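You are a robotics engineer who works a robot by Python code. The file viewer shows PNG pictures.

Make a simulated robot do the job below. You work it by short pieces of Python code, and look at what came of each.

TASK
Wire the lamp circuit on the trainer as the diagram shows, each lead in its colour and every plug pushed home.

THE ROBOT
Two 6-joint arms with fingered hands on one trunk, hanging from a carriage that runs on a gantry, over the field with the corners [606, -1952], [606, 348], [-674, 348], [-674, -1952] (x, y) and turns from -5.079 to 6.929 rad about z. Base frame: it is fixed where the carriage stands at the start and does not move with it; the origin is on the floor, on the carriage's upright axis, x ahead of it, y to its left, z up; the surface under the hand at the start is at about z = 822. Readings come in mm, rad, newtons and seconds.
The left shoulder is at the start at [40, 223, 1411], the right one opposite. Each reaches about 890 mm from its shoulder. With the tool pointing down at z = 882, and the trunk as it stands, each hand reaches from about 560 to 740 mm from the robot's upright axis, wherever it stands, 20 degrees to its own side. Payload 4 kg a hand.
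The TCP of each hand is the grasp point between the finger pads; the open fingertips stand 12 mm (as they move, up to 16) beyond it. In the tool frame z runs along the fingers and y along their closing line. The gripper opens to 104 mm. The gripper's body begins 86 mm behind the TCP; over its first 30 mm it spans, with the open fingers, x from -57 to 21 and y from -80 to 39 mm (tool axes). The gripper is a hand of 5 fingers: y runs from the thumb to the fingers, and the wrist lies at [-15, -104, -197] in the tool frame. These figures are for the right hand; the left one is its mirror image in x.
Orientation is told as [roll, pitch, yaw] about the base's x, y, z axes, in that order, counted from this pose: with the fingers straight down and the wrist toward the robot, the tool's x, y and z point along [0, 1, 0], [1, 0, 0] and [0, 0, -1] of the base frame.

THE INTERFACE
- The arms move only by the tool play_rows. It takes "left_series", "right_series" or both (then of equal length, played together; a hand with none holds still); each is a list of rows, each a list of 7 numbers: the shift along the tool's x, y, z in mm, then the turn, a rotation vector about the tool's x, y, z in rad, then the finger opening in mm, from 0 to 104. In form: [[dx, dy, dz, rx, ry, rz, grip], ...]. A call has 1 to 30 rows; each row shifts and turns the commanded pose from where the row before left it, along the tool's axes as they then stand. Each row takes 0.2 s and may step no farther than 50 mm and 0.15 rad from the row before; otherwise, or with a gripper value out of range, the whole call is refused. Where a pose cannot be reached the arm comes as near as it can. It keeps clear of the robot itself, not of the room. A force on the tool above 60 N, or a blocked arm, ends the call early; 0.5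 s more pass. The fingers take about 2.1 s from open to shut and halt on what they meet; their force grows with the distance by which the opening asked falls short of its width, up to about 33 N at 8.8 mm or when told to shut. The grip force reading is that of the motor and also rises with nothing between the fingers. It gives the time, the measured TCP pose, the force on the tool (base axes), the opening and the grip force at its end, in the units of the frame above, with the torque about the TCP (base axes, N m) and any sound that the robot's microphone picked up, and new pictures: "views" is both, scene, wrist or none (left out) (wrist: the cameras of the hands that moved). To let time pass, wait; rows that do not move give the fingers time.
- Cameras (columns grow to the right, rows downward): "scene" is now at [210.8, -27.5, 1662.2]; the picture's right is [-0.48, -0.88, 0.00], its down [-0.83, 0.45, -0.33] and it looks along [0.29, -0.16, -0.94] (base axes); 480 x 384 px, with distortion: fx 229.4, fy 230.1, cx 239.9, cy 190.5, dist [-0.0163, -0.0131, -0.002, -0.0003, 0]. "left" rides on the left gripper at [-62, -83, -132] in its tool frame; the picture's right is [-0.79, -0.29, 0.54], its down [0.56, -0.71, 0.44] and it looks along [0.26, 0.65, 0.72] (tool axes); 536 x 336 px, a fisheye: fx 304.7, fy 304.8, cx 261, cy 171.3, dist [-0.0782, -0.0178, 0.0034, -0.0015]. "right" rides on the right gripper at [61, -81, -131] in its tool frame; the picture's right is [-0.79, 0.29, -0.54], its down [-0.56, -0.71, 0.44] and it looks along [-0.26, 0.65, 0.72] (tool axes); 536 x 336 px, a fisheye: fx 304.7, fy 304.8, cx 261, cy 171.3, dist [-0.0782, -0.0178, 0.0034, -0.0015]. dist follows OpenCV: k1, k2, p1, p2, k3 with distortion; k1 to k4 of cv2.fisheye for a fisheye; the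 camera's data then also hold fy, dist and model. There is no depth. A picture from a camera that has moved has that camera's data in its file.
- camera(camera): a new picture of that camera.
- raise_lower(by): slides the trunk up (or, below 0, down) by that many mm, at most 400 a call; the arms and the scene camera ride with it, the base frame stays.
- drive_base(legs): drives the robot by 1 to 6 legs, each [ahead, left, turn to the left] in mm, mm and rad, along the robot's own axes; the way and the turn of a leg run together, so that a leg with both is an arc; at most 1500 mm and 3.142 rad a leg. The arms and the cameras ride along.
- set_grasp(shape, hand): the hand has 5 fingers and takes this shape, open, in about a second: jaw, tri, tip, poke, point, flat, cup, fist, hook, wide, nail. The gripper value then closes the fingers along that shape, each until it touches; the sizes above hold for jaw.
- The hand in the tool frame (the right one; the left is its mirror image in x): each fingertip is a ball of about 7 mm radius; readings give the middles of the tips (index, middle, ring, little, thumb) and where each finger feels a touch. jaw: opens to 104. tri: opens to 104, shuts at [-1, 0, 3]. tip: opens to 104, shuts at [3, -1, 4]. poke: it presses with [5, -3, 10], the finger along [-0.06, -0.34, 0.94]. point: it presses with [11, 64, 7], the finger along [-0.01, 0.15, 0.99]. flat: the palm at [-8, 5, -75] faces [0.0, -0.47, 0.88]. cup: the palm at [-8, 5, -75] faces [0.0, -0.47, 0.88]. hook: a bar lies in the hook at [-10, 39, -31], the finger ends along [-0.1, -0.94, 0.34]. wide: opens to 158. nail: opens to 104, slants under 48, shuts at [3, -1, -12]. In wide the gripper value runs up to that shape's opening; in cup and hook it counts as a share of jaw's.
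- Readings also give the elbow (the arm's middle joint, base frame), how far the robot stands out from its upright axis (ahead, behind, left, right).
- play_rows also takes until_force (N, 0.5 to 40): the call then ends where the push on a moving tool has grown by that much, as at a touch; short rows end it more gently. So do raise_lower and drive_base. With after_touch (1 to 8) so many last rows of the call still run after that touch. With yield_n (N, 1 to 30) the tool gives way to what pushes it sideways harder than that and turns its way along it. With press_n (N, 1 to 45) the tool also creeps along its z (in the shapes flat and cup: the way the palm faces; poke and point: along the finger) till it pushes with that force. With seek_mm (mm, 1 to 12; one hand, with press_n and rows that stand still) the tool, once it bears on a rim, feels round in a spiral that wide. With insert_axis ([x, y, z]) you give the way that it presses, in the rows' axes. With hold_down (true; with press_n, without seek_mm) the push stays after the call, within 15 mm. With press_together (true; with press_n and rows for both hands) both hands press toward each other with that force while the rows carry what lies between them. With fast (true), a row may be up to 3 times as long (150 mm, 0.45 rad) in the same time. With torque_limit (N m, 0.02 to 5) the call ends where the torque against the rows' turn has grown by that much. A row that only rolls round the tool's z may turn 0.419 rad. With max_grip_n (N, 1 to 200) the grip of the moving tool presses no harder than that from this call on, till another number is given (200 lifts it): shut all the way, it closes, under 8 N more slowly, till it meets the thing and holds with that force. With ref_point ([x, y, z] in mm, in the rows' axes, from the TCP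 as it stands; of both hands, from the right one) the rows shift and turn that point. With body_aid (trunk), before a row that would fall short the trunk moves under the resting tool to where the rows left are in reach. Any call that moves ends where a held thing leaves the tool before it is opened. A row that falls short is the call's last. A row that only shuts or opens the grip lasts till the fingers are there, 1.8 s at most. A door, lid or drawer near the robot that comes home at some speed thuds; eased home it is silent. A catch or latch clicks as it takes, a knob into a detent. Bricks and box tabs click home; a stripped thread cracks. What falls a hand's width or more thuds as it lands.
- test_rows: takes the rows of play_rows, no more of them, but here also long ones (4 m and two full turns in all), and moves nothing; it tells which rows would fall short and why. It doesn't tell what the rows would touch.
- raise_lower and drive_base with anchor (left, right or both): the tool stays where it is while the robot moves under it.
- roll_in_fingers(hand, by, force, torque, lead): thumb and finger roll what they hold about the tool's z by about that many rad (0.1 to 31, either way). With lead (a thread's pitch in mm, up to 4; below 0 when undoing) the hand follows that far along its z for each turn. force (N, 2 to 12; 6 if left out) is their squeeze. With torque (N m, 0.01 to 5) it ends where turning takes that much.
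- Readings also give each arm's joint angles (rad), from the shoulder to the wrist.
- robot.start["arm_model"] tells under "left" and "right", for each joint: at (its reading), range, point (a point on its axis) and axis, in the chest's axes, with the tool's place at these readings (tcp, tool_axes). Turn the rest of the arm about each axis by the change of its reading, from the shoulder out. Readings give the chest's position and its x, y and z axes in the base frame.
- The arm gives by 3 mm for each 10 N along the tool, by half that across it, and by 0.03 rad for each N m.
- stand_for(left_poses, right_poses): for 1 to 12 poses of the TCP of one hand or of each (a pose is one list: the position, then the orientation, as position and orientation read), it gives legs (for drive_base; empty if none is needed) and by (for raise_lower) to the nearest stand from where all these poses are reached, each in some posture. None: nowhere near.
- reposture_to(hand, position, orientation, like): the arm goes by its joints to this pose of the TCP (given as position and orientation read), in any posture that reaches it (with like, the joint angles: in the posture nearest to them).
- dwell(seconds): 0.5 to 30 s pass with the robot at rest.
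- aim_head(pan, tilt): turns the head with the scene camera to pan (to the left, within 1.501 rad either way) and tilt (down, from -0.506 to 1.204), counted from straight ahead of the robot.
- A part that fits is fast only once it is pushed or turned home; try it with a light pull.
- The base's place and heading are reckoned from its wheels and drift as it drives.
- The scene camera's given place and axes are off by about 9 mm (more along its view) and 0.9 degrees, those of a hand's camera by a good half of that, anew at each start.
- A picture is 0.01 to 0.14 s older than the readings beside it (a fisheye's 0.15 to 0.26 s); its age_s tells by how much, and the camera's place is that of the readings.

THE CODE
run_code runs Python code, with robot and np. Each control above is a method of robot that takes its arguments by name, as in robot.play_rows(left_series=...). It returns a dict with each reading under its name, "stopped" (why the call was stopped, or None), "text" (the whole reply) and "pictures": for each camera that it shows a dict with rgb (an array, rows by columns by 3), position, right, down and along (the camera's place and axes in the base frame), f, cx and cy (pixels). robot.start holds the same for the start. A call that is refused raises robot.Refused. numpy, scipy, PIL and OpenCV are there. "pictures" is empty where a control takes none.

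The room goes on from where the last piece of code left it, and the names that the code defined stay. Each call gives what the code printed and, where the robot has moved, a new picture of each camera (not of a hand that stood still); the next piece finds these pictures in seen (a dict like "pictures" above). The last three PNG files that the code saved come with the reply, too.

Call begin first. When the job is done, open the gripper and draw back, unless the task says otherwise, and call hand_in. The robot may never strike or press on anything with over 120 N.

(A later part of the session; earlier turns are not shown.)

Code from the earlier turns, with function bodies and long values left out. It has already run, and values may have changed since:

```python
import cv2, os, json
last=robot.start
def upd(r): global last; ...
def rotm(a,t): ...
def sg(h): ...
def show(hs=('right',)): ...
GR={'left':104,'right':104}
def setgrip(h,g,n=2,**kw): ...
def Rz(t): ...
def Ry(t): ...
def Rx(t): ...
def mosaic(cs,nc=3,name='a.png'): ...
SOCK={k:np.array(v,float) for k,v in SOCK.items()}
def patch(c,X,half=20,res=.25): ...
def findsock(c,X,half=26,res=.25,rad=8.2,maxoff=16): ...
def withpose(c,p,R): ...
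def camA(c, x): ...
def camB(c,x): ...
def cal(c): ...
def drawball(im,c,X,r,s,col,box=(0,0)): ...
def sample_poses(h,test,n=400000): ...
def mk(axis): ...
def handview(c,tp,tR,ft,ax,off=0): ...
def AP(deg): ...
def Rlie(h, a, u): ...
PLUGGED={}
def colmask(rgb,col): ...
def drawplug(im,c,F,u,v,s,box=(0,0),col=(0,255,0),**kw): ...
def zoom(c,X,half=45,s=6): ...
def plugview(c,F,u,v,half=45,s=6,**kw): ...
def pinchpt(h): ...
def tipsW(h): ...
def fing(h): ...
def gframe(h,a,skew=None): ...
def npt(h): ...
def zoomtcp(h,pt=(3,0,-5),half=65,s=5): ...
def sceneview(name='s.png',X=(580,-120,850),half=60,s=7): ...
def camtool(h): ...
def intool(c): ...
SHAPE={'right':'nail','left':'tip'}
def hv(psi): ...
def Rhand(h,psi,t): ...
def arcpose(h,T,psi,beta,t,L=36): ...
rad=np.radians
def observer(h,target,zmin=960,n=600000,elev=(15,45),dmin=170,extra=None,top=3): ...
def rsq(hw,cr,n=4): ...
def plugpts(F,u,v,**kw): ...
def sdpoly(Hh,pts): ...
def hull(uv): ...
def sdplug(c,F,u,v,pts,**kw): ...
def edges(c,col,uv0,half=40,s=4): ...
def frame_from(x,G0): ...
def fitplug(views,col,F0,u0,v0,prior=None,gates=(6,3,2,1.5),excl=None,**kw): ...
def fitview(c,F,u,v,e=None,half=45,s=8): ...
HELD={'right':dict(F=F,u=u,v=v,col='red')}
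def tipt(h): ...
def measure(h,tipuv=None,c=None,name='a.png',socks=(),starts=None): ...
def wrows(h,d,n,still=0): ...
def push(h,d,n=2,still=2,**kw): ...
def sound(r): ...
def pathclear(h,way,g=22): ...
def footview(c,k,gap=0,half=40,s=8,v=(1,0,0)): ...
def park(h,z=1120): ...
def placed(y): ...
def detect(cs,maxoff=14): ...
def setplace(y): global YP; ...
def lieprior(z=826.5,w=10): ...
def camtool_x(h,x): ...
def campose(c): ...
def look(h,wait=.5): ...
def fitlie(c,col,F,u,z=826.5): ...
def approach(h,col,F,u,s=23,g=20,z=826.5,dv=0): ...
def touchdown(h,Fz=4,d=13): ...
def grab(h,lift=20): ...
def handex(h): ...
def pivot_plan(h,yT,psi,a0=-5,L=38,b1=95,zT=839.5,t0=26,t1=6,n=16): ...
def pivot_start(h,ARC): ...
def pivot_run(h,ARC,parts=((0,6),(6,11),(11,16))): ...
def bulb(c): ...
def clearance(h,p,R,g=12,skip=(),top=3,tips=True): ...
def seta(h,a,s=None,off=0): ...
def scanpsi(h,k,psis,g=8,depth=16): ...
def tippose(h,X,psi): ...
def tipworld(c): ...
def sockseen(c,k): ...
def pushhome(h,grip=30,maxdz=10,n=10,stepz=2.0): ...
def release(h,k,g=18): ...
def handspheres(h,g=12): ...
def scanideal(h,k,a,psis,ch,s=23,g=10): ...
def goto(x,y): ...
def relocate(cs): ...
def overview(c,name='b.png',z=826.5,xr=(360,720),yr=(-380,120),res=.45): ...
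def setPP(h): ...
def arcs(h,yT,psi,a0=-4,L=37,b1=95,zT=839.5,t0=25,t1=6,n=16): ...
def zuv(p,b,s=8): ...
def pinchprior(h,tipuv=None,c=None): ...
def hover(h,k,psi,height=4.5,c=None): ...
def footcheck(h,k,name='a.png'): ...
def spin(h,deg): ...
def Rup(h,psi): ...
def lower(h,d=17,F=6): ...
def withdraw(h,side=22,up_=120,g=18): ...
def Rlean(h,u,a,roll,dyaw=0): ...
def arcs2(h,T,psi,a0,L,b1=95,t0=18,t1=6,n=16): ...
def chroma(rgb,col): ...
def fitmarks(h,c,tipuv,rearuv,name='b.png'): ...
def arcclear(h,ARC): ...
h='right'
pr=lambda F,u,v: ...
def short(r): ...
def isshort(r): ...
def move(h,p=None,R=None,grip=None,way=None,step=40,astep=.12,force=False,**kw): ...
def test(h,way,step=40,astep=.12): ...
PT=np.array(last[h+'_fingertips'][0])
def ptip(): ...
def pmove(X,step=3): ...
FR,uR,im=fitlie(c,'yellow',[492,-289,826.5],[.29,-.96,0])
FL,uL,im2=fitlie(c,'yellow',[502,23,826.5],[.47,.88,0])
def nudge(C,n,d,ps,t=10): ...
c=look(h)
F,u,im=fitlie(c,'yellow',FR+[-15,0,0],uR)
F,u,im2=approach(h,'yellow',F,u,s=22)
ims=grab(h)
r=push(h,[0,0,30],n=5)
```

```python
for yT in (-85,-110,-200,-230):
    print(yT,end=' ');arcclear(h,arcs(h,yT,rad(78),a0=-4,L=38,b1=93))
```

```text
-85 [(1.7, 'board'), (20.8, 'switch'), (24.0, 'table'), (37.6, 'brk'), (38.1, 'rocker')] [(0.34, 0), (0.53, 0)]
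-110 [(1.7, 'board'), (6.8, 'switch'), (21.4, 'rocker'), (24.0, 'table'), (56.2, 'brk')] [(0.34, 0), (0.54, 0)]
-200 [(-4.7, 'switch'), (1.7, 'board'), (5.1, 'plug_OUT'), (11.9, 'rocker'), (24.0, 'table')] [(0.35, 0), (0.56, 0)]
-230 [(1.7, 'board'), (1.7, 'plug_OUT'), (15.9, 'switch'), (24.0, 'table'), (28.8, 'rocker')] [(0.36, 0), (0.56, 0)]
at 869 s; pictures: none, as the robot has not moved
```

```python
ARC=arcs(h,-85,rad(78),a0=-4,L=38,b1=93,t0=22);arcclear(h,ARC)
p0,R0_=ARC[0]
way=[(np.array([478,-170,880.]),Rhand(h,rad(30),rad(8))),(p0+[-10,0,38],R0_)];print(pathclear(h,way,8));test(h,way,10,.07)
r=move(h,way=way,step=10,astep=.07)
r=move(h,p0+[-7,0,0],R0_,step=5,until_force=3);show([h]);fing(h)
im0=zoomtcp(h,pt=(3,0,-3),half=55,s=4)
if not r['stopped']:
    ims=pivot_run(h,ARC);mosaic([im0]+ims,4,'a.png')
```

```text
[(2.1, 'board'), (22.1, 'table'), (22.7, 'switch'), (38.6, 'brk'), (39.9, 'rocker')] [(0.38, 0), (0.53, 0)]
((37.0, 'switch', 82), (0.3007903893718864, np.float64(0.0007982482460942691), np.float64(0.06336937483424754)))
23 every row is in reach
right fingertips at the last pose, as now bent (base frame): [[490.0, -67.0, 890.0], [516.0, -88.0, 927.0], [531.0, -98.0, 929.0], [545.0, -109.0, 928.0], [487.0, -88.0, 890.0]]
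right [489.5 -77.9 837.6] [0.369, 0.107, 1.088] F [0.7, 0.0, 0.1] w 7.5 gf 9.5 q [ 0.21  0.25  1.37  0.88 -1.63 -0.97] m 0.38
  tips [  6.9   8.6 -12.2] [ -0.3 -12.5 -13.2] touch [[4.8, 4.8, -11.8], None, None, None, [1.5, -7.4, -13.0]]
right [505.1 -76.4 851.7] [0.278, 0.085, 1.087] F [-1.2, 0.0, 0.2] w 7.0 gf 8.7 q [ 0.19  0.25  1.45  0.86 -1.6  -0.97] m 0.41
  tips [  6.9   8.6 -12.2] [  0.6 -11.9 -13. ] touch [[4.5, 5.3, -9.7], None, None, None, [2.0, -7.2, -12.5]]
right [520.9 -82.5 861.9] [0.189, 0.057, 1.068] F [-1.0, -0.3, 0.2] w 7.1 gf 8.9 q [ 0.18  0.27  1.51  0.86 -1.54 -0.99] m 0.47
  tips [  6.9   8.6 -12.2] [ -0.6 -12.3 -13.3] touch [[5.3, 4.3, -11.1], None, None, None, [2.1, -7.1, -10.9]]
right [538.9 -84.1 865.2] [0.103, 0.034, 1.078] F [-1.5, 0.4, 0.1] w 7.1 gf 8.7 q [ 0.18  0.26  1.52  0.84 -1.49 -1.04] m 0.52
  tips [  6.9   8.6 -12.2] [ -0.2 -12.8 -12.6] touch [[4.8, 3.6, -11.5], None, None, None, [1.8, -6.9, -10.3]]
at 885 s; pictures: scene, right, a.png
```

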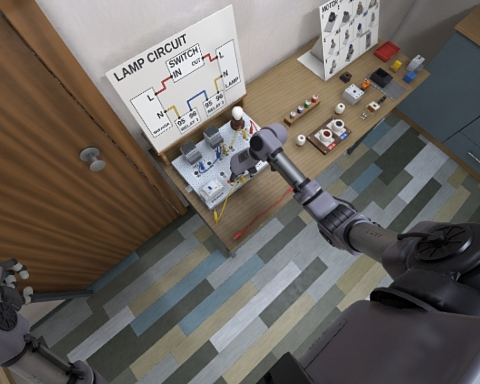

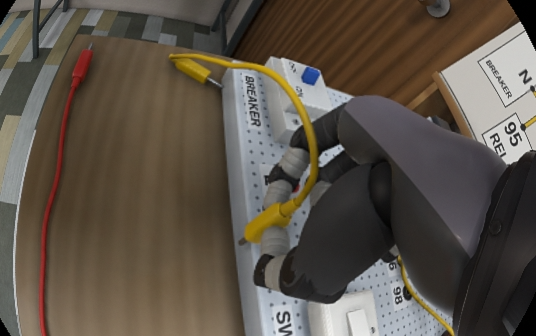

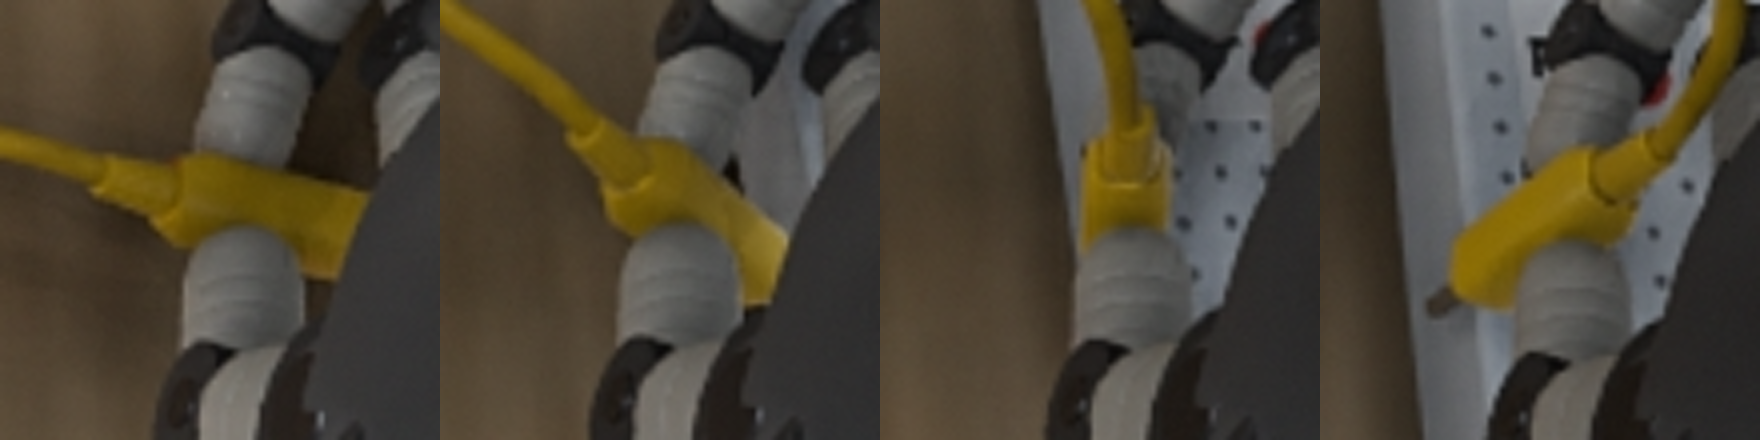

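```python
setgrip(h,0,3,max_grip_n=14);push(h,[-4,-1,4]);r=push(h,[0,-4,26],n=4);show([h]);fing(h)
seta(h,90);HELD[h]['col']='yellow2';c=measure(h,starts=[0,-8,8,-16])
overview(c,'b.png',xr=(360,640),yr=(-160,160),res=.35)
```

```text
right [533.2 -90.  895.6] [0.102, 0.034, 1.077] F [1.4, 0.3, -0.2] w 7.1 gf 14.4 q [ 0.16  0.3   1.63  0.88 -1.54 -0.97] m 0.47
  tips [  6.9   8.6 -12.2] [ -0.2 -12.8 -12.6] touch [[3.8, 4.0, -9.5], None, None, None, [2.3, -8.2, -9.0]]
fit n 117 / 117 u [-0.09 -0.05  0.99] tip [ 1.33 -4.35 26.06] s -22.6 off 1.3 | world dir [-0.05 -0.07 -1.  ] tip [527.22 -92.52 869.01]
  box [218 181]
at 889 s; pictures: scene, right, a.png, b.png
```

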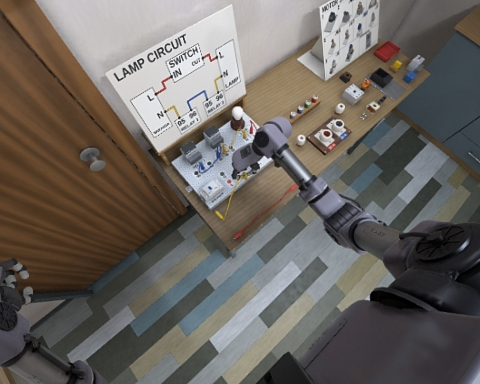

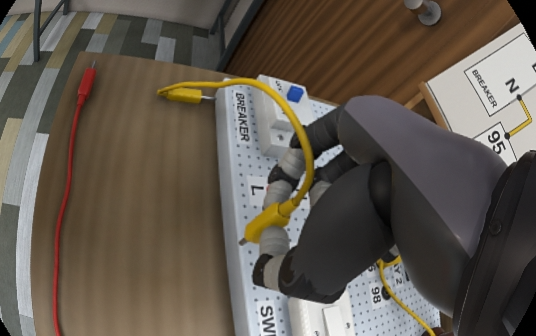

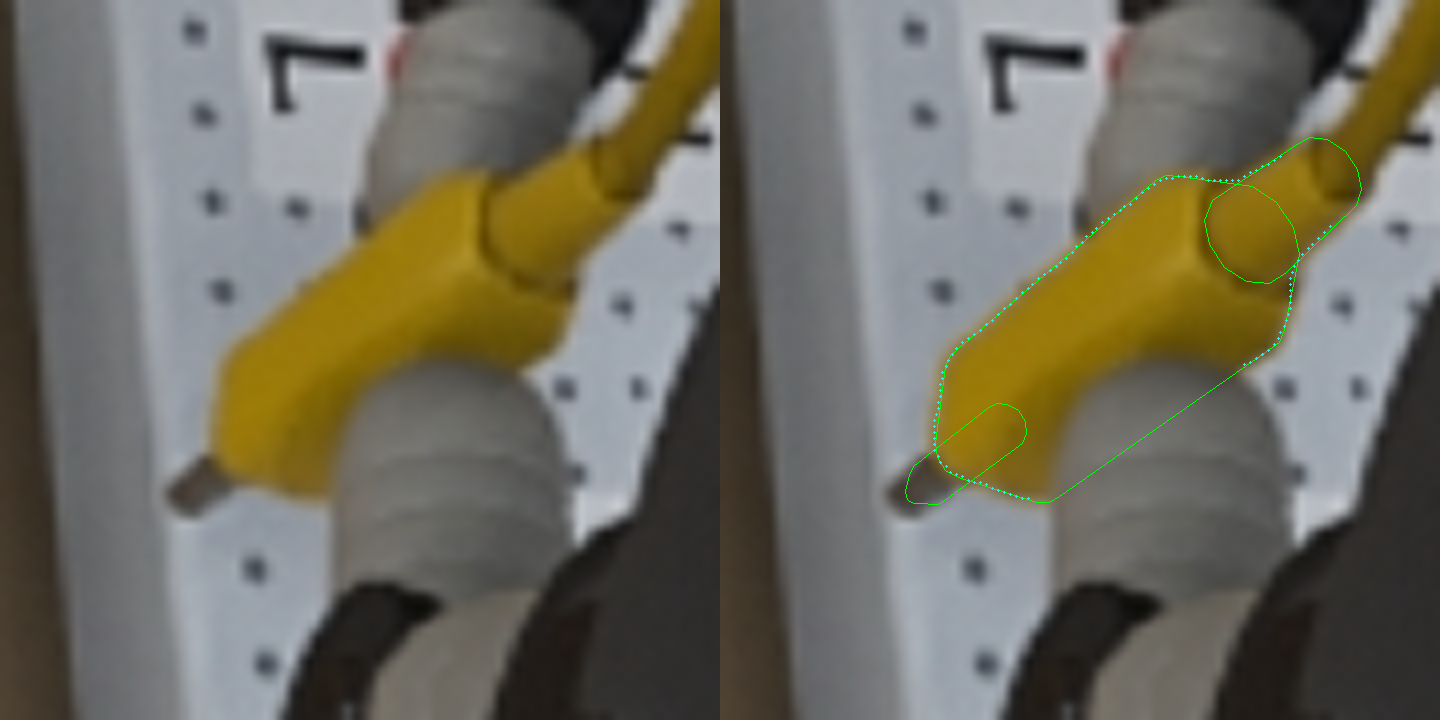

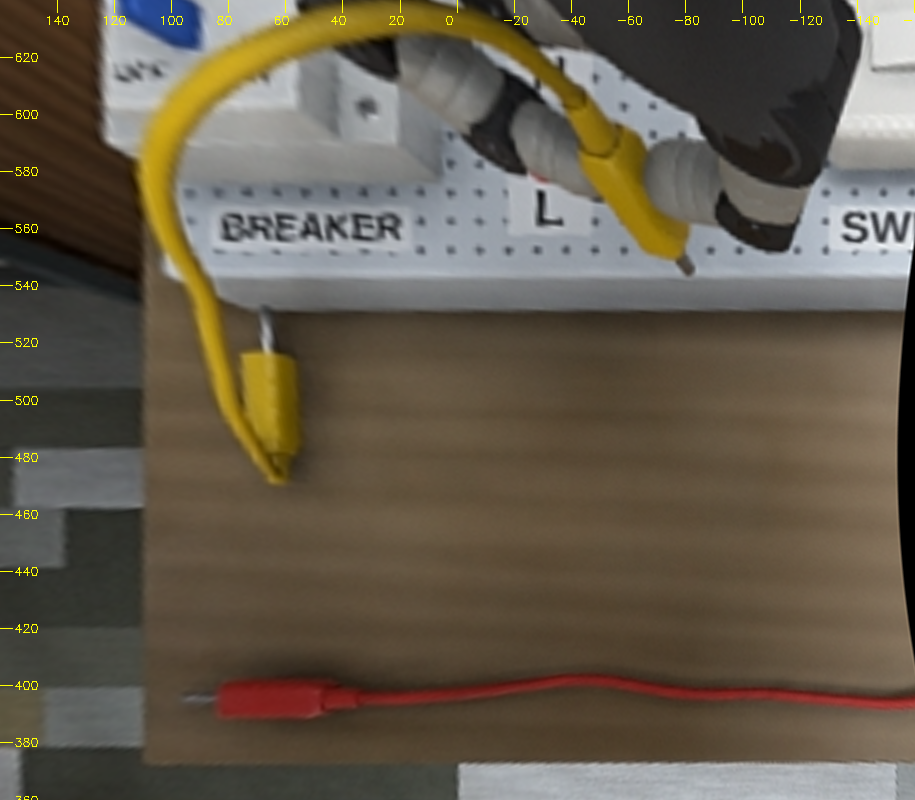

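```python
fitmarks(h,c,zuv((182,497),(218,181)),zuv((618,168),(218,181)),name='c.png')
way=[tippose(h,[490,-120,875],70),tippose(h,[440,-150,875],62)];print(pathclear(h,way,8));test(h,way+[tippose(h,[400,-190,880],55)],10,.06)
r=move(h,way=way,step=8,astep=.05,until_force=4);show([h]);fing(h)
c=look(h);overview(c,'b.png',xr=(360,640),yr=(-200,130),res=.35)
```

```text
u [-0.05 -0.1   0.99] tip [ 1.81 -4.96 27.32] s -23.8 off 0.4 -1.2
((51.4, 'board', 0), (0.5130653496455777, np.float64(0.0015903573994646971), np.float64(0.06867968961788185)))
18 every row is in reach
right fingertips at the last pose, as now bent (base frame): [[408.0, -181.0, 920.0], [407.0, -206.0, 964.0], [415.0, -222.0, 970.0], [422.0, -237.0, 974.0], [394.0, -200.0, 918.0]]
right [ 445.  -149.7  902.4] [0.057, -0.098, 0.759] F [0.4, 0.3, -0.1] w 6.4 gf 13.7 q [-0.36  0.72  1.97  1.14 -0.92 -0.66] m 0.54
  tips [  6.9   8.6 -12.2] [  0.4 -12.  -12.4] touch [[3.6, 4.8, -9.5], None, None, None, [2.1, -6.7, -9.1]]
at 894 s; pictures: scene, right, c.png, b.png
```

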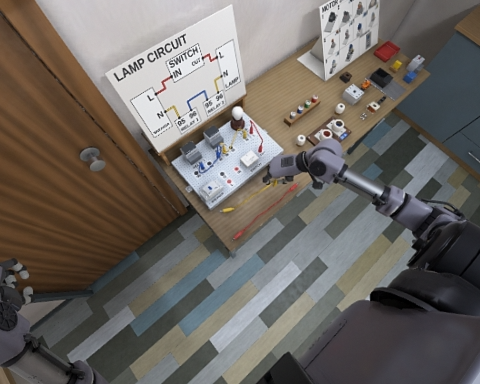

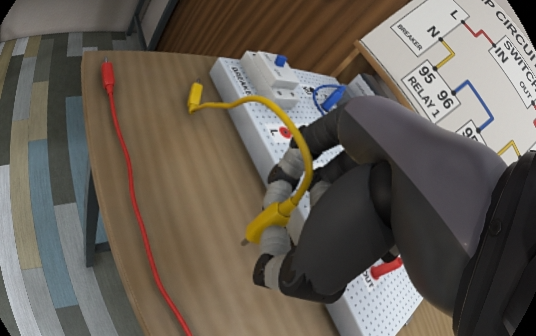

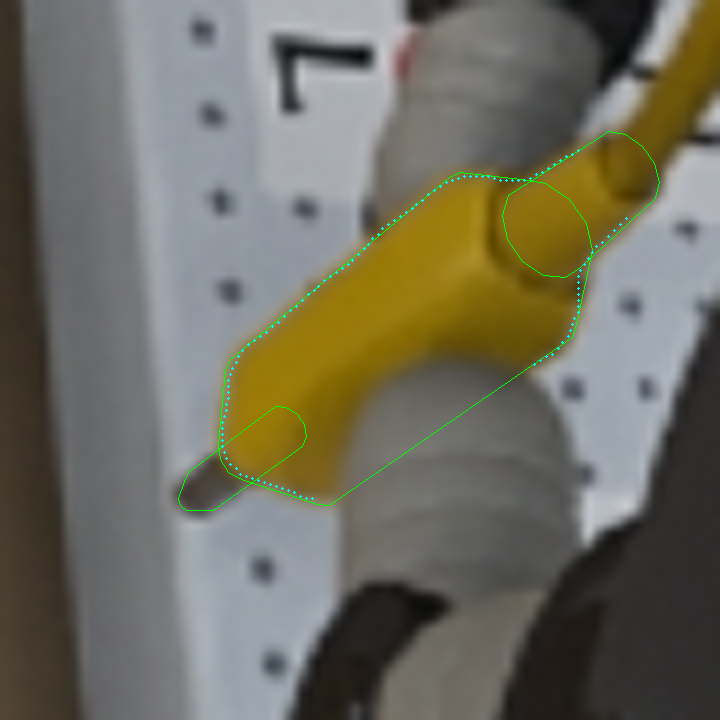

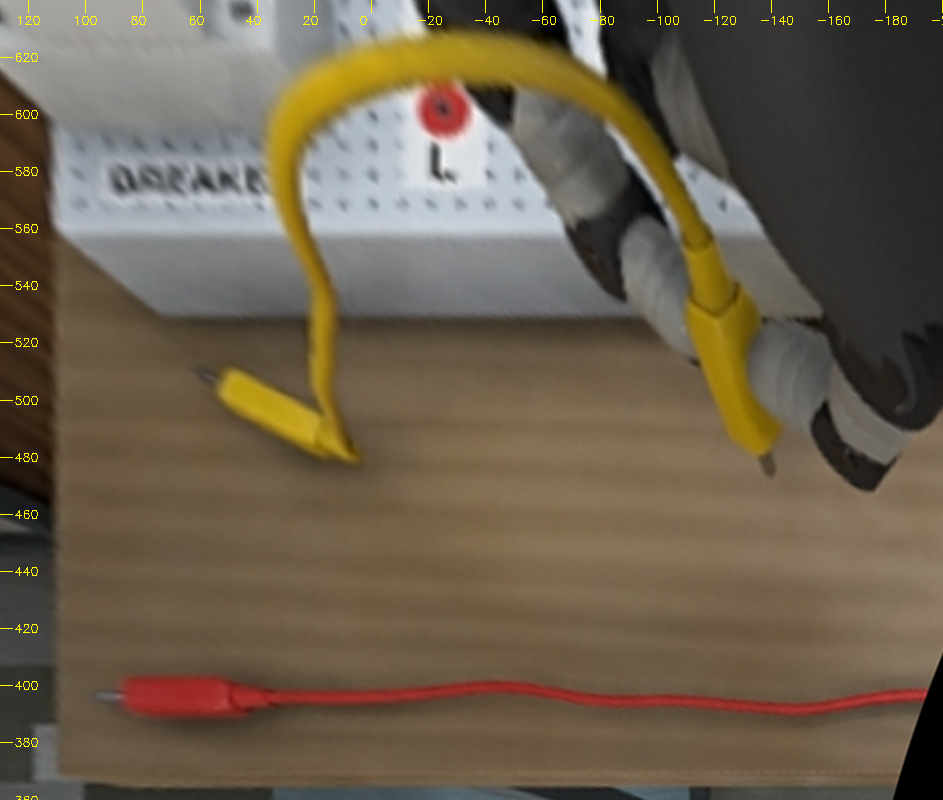

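```python
way=[tippose(h,[405,-175,875],58),tippose(h,[378,-195,875],55)];print(pathclear(h,way,8));test(h,way,8,.05)
r=move(h,way=way,step=8,astep=.05,until_force=4);show([h]);fing(h)
c=look(h);overview(c,'b.png',xr=(360,640),yr=(-200,130),res=.5)
scanpsi(h,'BN',[0,15,30,45,60])
```

```text
((85.9, 'table', 12), (0.4271576214175874, np.float64(0.001159350133731643), np.float64(0.06338144289033348)))
11 every row is in reach
right fingertips at the last pose, as now bent (base frame): [[385.0, -186.0, 915.0], [384.0, -211.0, 959.0], [393.0, -227.0, 965.0], [400.0, -242.0, 969.0], [372.0, -205.0, 913.0]]
right [ 381.1 -196.5  902. ] [0.052, -0.101, 0.654] F [-0.1, -0.4, 1.0] w 6.4 gf 14.0 q [-0.72  1.06  2.04  1.24 -0.44 -0.52] m 0.43
  tips [  6.9   8.6 -12.2] [  0.4 -12.  -12.4] touch [[4.0, 4.7, -9.8], None, None, None, [1.9, -6.7, -8.7]]
0 m 0.26 e 0 [(16.9, 'brk', 15), (28.1, 'brk2', 18), (30.6, 'plug_R2_95', 7)]
15 m 0.33 e 0 [(25.8, 'brk', 15), (29.6, 'plug_R2_95', 74), (38.2, 'brk2', 18)]
30 m 0.42 e 0 [(25.0, 'brk', 0), (25.5, 'plug_R2_95', 78), (32.4, 'plug_R1_96', 7)]
45 m 0.49 e 0 [(19.1, 'plug_R2_95', 82), (22.0, 'brk', 0), (30.5, 'plug_R1_96', 7)]
60 m 0.55 e 0 [(15.9, 'plug_R2_95', 82), (17.9, 'brk', 1), (27.2, 'brk2', 5)]
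at 898 s; pictures: scene, right, b.png
```

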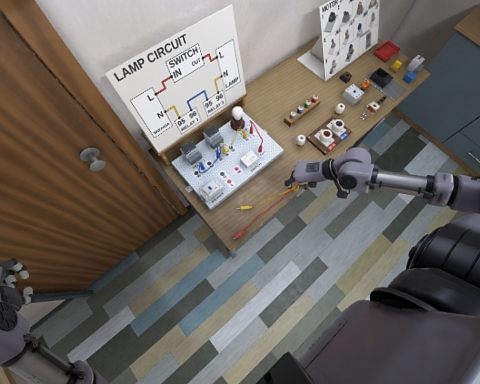

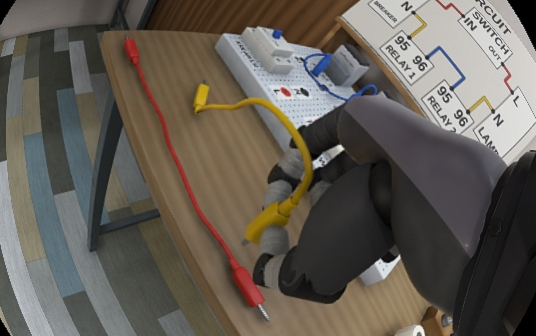

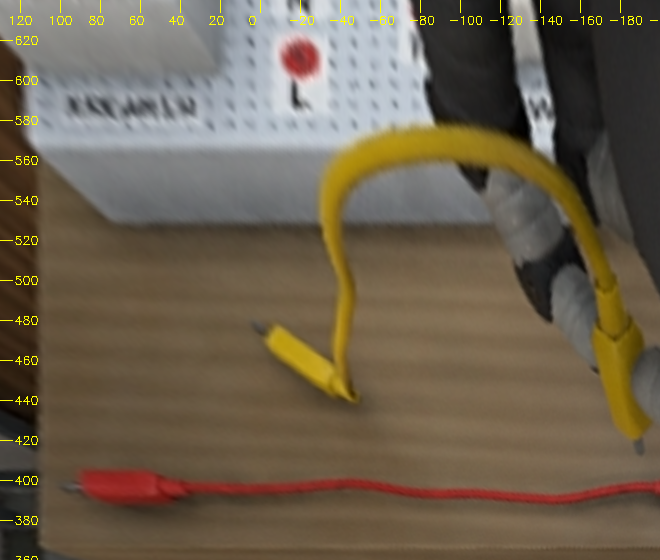

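```python
way=[tippose(h,[440,-198,885],52),tippose(h,[500,-180,895],48),tippose(h,[555,-135,900],45),tippose(h,[595,-80,895],42),tippose(h,SOCK['BN']+[0,0,28],40)]
print(pathclear(h,way,8));test(h,way,12,.05)
r=move(h,way=way,step=9,astep=.05,until_force=4);show([h]);fing(h)
c=measure(h,socks=['BN','BL']);overview(c,'b.png',xr=(400,700),yr=(-200,130),res=.5)
```

```text
((46.5, 'brk2', 0), (0.46212224052606454, np.float64(0.00014308101005667753), np.float64(0.03904570250764483)))
28 every row is in reach
right fingertips at the last pose, as now bent (base frame): [[622.0, -38.0, 919.0], [615.0, -62.0, 963.0], [619.0, -79.0, 970.0], [622.0, -95.0, 973.0], [605.0, -52.0, 918.0]]
right [618.2 -46.5 905.5] [0.053, -0.103, 0.389] F [-0.5, -0.1, -0.6] w 6.4 gf 14.1 q [ 0.14  0.07  1.65  0.4  -1.11 -0.41] m 0.47
  tips [  6.9   8.6 -12.2] [  0.4 -12.  -12.4] touch [[4.3, 3.8, -8.8], None, None, None, [2.4, -8.0, -10.2]]
fit n 106 / 108 u [-0.16 -0.03  0.99] tip [-2.29 -3.19 26.66] s -23.4 off 0.5 | world dir [ 0.11 -0.08 -0.99] tip [616.59 -46.8  880.09]
   BN True [0.11 0.15 0.  ] 0.98
   BL True [0.12 0.06 0.  ] 0.98
  box [219 182]
at 913 s; pictures: scene, right, a.png, b.png
```

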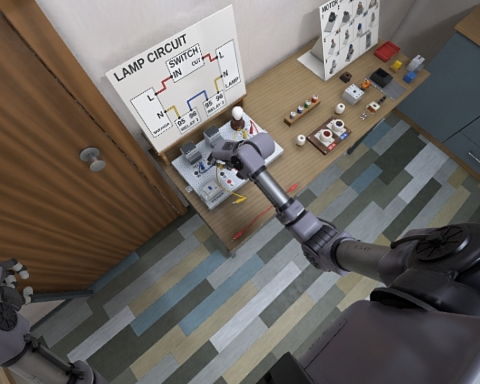

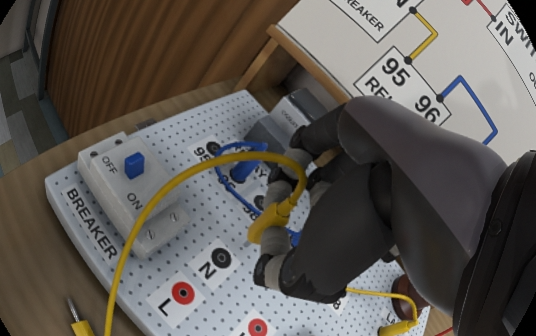

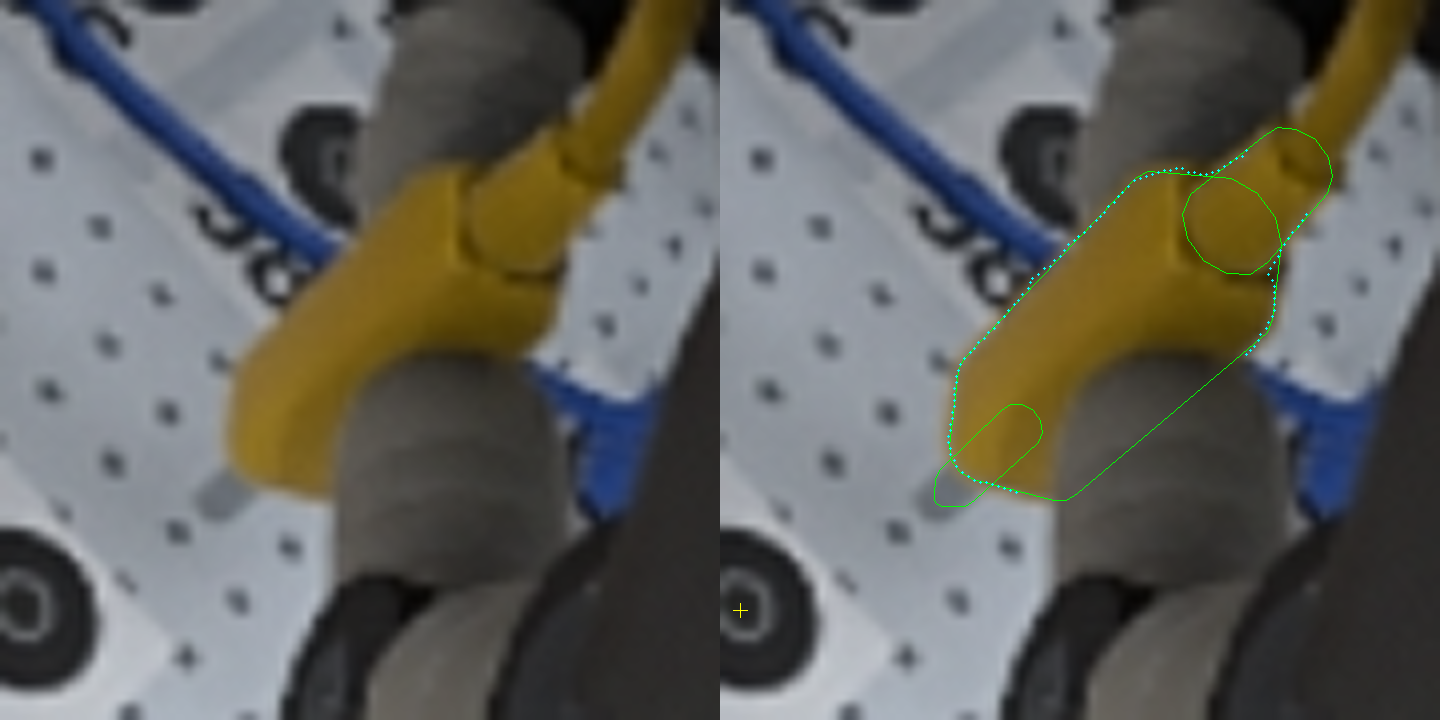

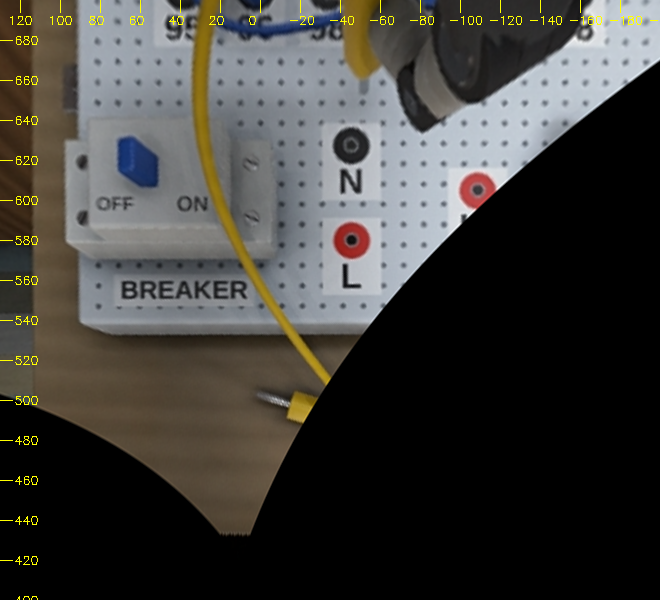

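```python
fitmarks(h,c,zuv((214,503),(219,182)),zuv((585,162),(219,182)),name='c.png')
r=hover(h,'BN',38,14,c);show([h])
c2,b=footcheck(h,'BN')
```

```text
u [-0.14 -0.07  0.99] tip [-1.7  -4.32 26.88] s -23.6 off 0.4 -0.1
socket offset [0.11 0.1  0.  ] 2
right [616.6 -46.6 891. ] [0.145, -0.06, 0.359] F [0.0, -0.3, -0.2] w 6.4 gf 13.6 q [ 0.17  0.1   1.57  0.48 -1.13 -0.36] m 0.5
tip by camera [612.03 -45.66 864.6 ] by arm [613.34 -45.43 864.03] socket [612.55 -44.07 850.55] seen [612.24 -44.93 850.55] 0.95 dir [-0. -0. -1.] box [219 183]
at 915 s; pictures: scene, right, c.png, a.png
```

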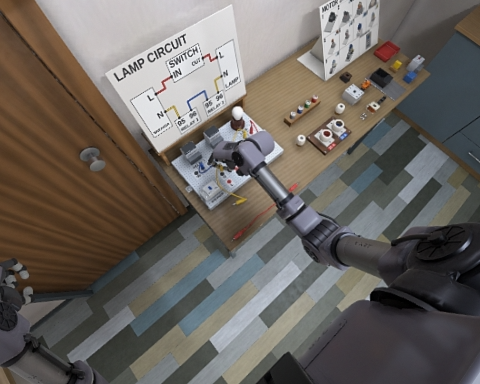

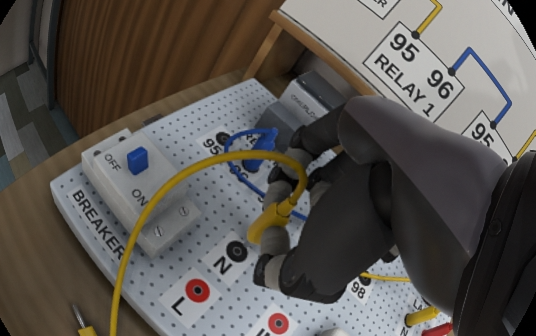

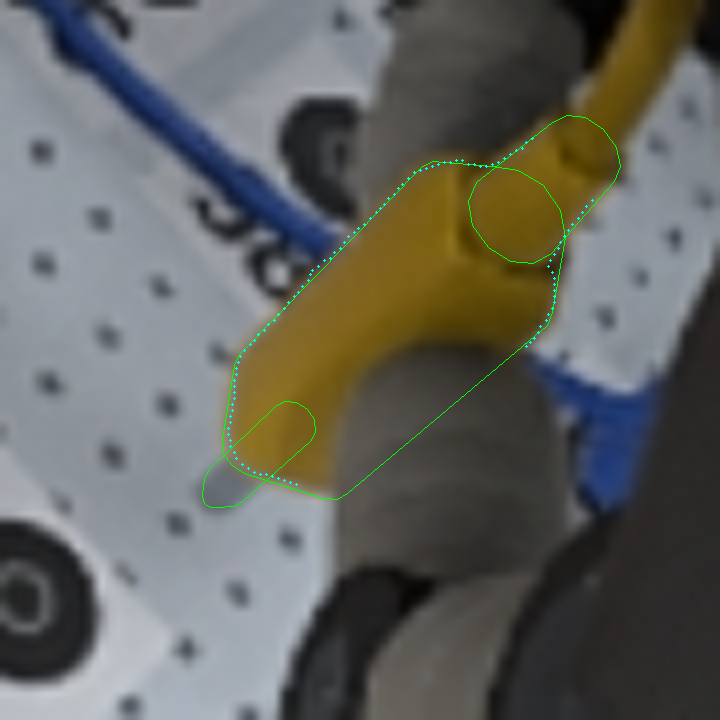

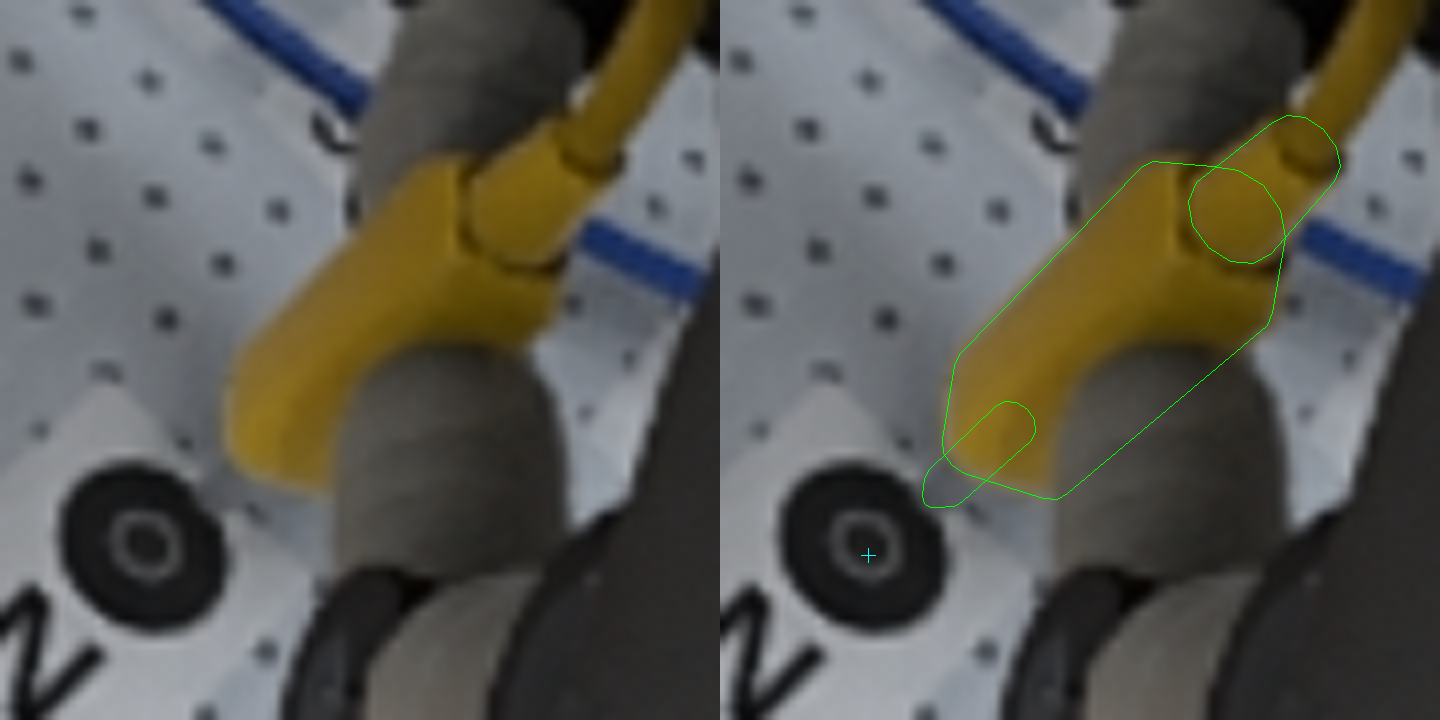

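```python
r=push(h,[.2,.6,-9.5],n=5,still=1);c2,b=footcheck(h,'BN')
tw=tipworld(c2);ok,uv,Xn,sc,err,rr=findsock(cal(c2),SOCK['BN'],maxoff=5);d=(Xn-tw)[:2];print(d)
if np.linalg.norm(d)<2.5:
    if np.linalg.norm(d)>.7: push(h,[*(.7*d),0],n=1,still=1)
    w=lower(h,17);mosaic([zoomtcp(h,pt=(0,0,5),half=45,s=6)],1,'b.png')
```

```text
tip by camera [612.95 -43.18 853.46] by arm [614.07 -44.14 853.64] socket [612.55 -44.07 850.55] seen [611.61 -43.8  850.55] 0.92 dir [-0. -0. -1.] box [219 183]
[-1.34 -0.62]
right [615.3 -45.1 866.5] [0.145, -0.064, 0.358] F [0.9, 0.0, 4.5] w 7.0 gf 14.0 q [ 0.17  0.09  1.5   0.49 -1.06 -0.41] m 0.49
  tips [  6.9   8.6 -12.2] [  1.1 -12.2 -13.2] touch [[3.4, 3.1, -8.5], None, None, None, [1.7, -7.8, -11.3]]
went 13.2
at 925 s; pictures: scene, right, a.png, b.png
```

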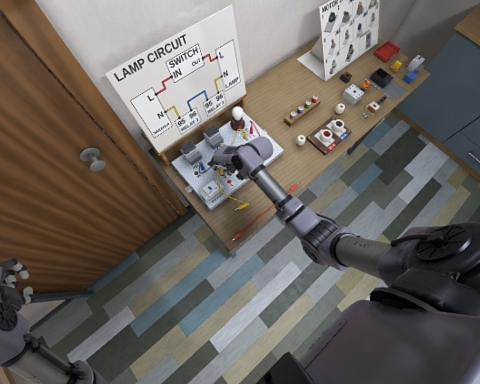

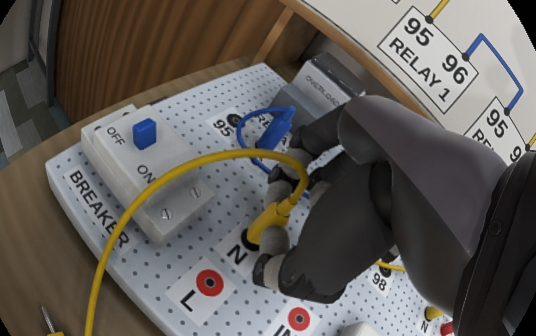

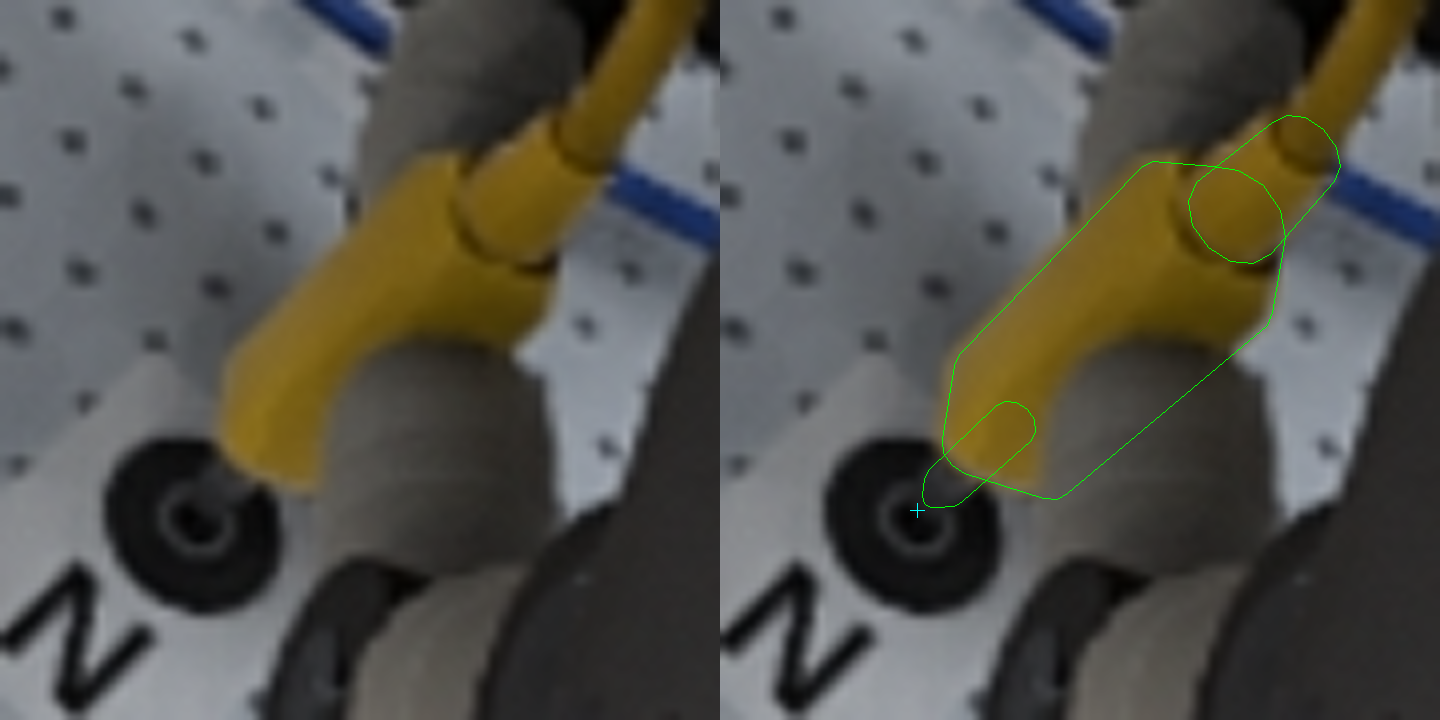

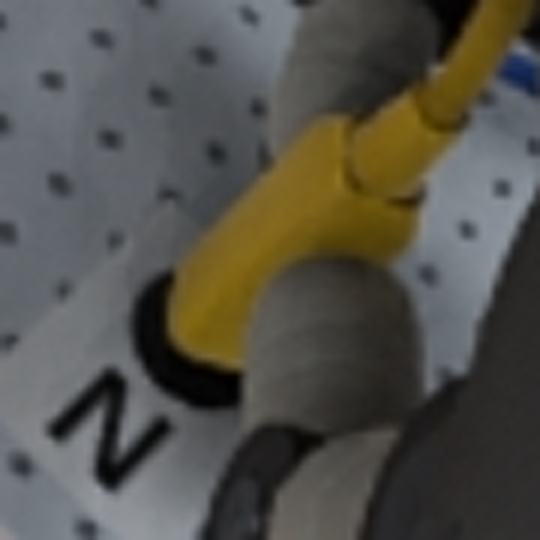

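```python
sn,ims=pushhome(h,maxdz=12,n=11);print(sn);mosaic(ims,2,'a.png')
```

```text
right [615.1 -45.1 866.3] [0.145, -0.064, 0.358] F [0.3, 0.3, 4.1] w 7.0 gf 29.8 q [ 0.17  0.09  1.5   0.49 -1.06 -0.41] m 0.49
  tips [  6.9   8.6 -12.2] [ -0.6 -11.6 -13.4] touch [[3.0, 4.1, -8.7], None, None, None, [2.8, -7.8, -8.4]]
0.9 [-0.74, -0.6, 5.96] 7.1 29.9 []
  tips [  6.9   8.6 -12.2] [ -0.6 -11.6 -13.4] touch [[3.1, 3.7, -7.6], None, None, None, [3.1, -7.6, -8.0]]
2.0 [-0.97, -1.09, 8.05] 7.5 29.9 []
  tips [  6.9   8.6 -12.2] [ -0.6 -11.6 -13.4] touch [[2.9, 4.6, -8.3], None, None, None, [2.7, -7.5, -7.8]]
4.0 [-1.15, 0.27, 10.58] 7.7 29.7 []
  tips [  6.9   8.6 -12.2] [ -0.1 -12.6 -14.1] touch [[2.8, 3.7, -8.3], None, None, None, [2.8, -7.5, -7.6]]
5.8 [-0.39, -0.07, 8.99] 7.7 30.3 ['heard: snap']
  tips [  6.9   8.6 -12.2] [ -0.1 -12.6 -14.1] touch [[2.8, 4.4, -7.7], None, None, None, [3.1, -8.1, -8.1]]
True
at 932 s; pictures: scene, right, a.png
```

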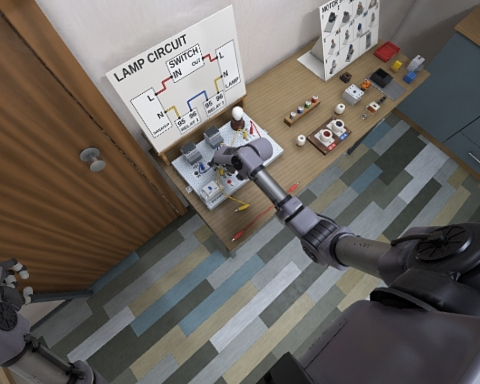

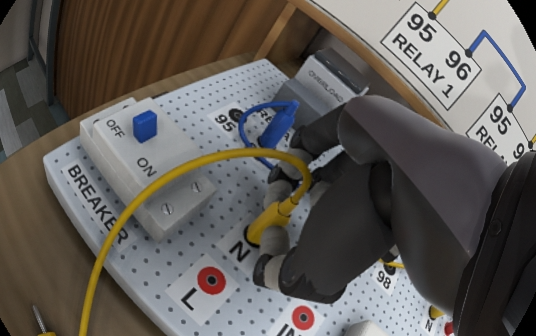

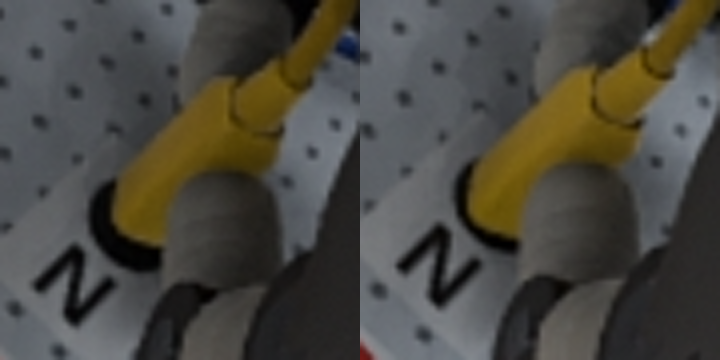

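```python
release(h,'BN');r=withdraw(h,side=30,up_=140);PLUGGED['BN']=1
r=move(h,np.array([490,-130,1000.]),Rhand(h,rad(-5),0),step=15,until_force=3);show([h]);c=look(h);overview(c,'b.png',xr=(360,700),yr=(-200,130),res=.4)
```

```text
right [616.2 -46.7 861.3] [0.143, -0.064, 0.361] F [1.4, 0.0, 3.4] w 7.1 gf 30.2 q [ 0.18  0.09  1.48  0.49 -1.04 -0.41] m 0.49
right [615.9 -46.8 861.2] [0.145, -0.06, 0.358] F [-0.6, -0.4, 0.1] w 18.5 gf 0.2 q [ 0.18  0.09  1.48  0.49 -1.05 -0.41] m 0.49
  tips [  6.7  15.3 -12.1] [  1.1 -17.4 -13.2] touch None
((21.4, 'plug_R2_95', 78), (0.49808214940503076, np.float64(5.591045215976046e-05), np.float64(0.029163553766403005)))
right [624.8 -73.1 999.4] [0.145, -0.06, 0.357] F [0.4, 0.1, -0.1] w 18.5 gf 0.1 q [ 0.24  0.21  1.8   0.54 -1.39 -0.21] m 0.61
right [ 490.2 -131.6  999.1] [0.008, 0.002, -0.373] F [0.5, 0.1, -0.4] w 18.5 gf 0.1 q [-0.13  0.07  2.2  -0.17 -1.47  0.37] m 0.32
at 949 s; pictures: scene, right, b.png
```

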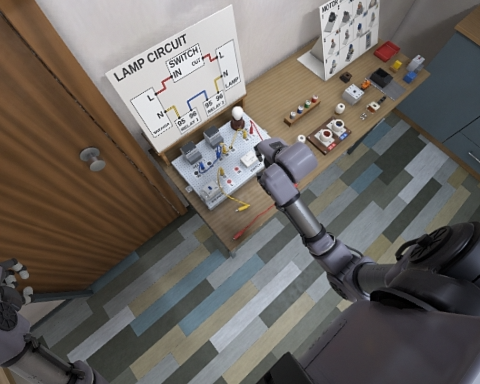

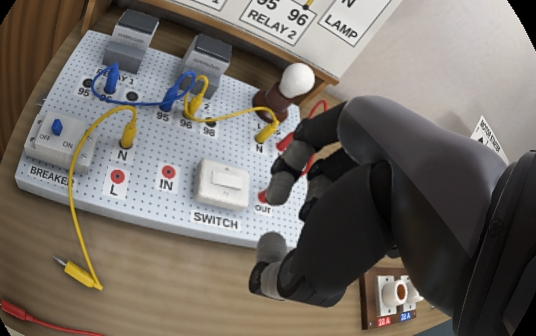

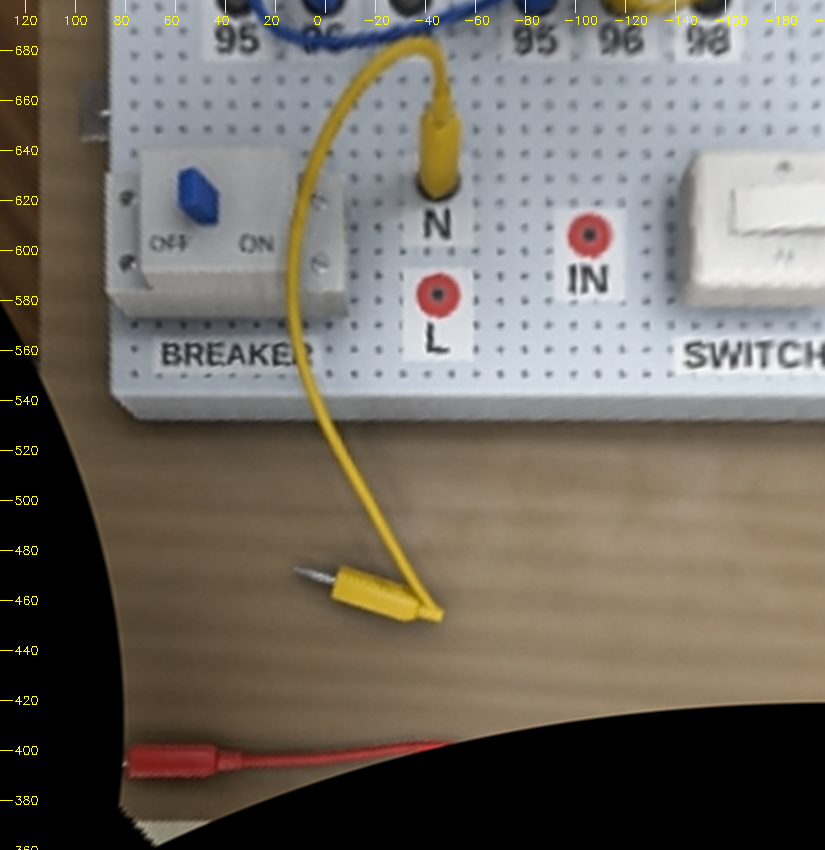

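```python
SKEW=(6,22,0);FL,uL,im=fitlie(c,'yellow',[467,-4,826.5],[.29,.96,0])
r=move(h,np.array([450,-60,960.]),Rhand(h,rad(15),0),step=15,until_force=3)
upd(robot.set_grasp(shape='poke',hand=h));SHAPE[h]='poke';GR[h]=float(np.clip(last[h+'_grip_width'],0,104));PT=np.array(last[h+'_fingertips'][0]);print(PT)
R=rotm(np.array([0,1.,0]),rad(-14))@Rhand(h,rad(15),rad(8))
S=np.array([*(FL+6*uL)[:2],829.])+[14,-2,0];print(S)
way=[(S+[-10,0,80]-R@PT,R),(S+[0,0,18]-R@PT,R)];test(h,way+[(S-R@PT,R),(S+[-45,0,0]-R@PT,R)],20)
move(h,way=way,step=12,until_force=3);ims=[look(h)['rgb']]
r=move(h,S-R@PT,R,step=3,until_force=2);print(ptip());pmove(ptip()+[-24,0,0]);ims.append(look(h)['rgb'])
mosaic([cv2.resize(i,None,fx=1.5,fy=1.5) for i in ims],2,'a.png')
```

```text
lying [467.04  -4.21 826.68] [ 0.32  0.95 -0.  ] 96 2.28
[6.2 2.1 4.4]
[482.96  -0.52 829.  ]
12 right hand would fall short: row 4 (row 4: the arm would meet the robot's body; short by 18.0 mm and 0.07 rad; another posture of the arm reaches the last pose; with body_aid the robot looks for a place from which the rows are in reach)
right fingertips at the last pose, as now bent (base frame): [[437.0, -1.0, 828.0], [422.0, -23.0, 869.0], [418.0, -40.0, 873.0], [415.0, -57.0, 877.0], [426.0, -3
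Traceback (most recent call last):
  File "code151", line 7, in <module>
    move(h,way=way,step=12,until_force=3);ims=[look(h)['rgb']]
    ~~~~^^^^^^^^^^^^^^^^^^^^^^^^^^^^^^^^^
  File "code115", line 12, in move
    if isshort(r): raise Exception(str(isshort(r)))
                   ^^^^^^^^^^^^^^^^^^^^^^^^^^^^^^^^
Exception: ["right hand out of reach, approached as far as the arm can: row 6 (row 6: the arm would meet the robot's body; short by 8.0 mm and 0.035 rad)"]
at 957 s; pictures: scene, right
```

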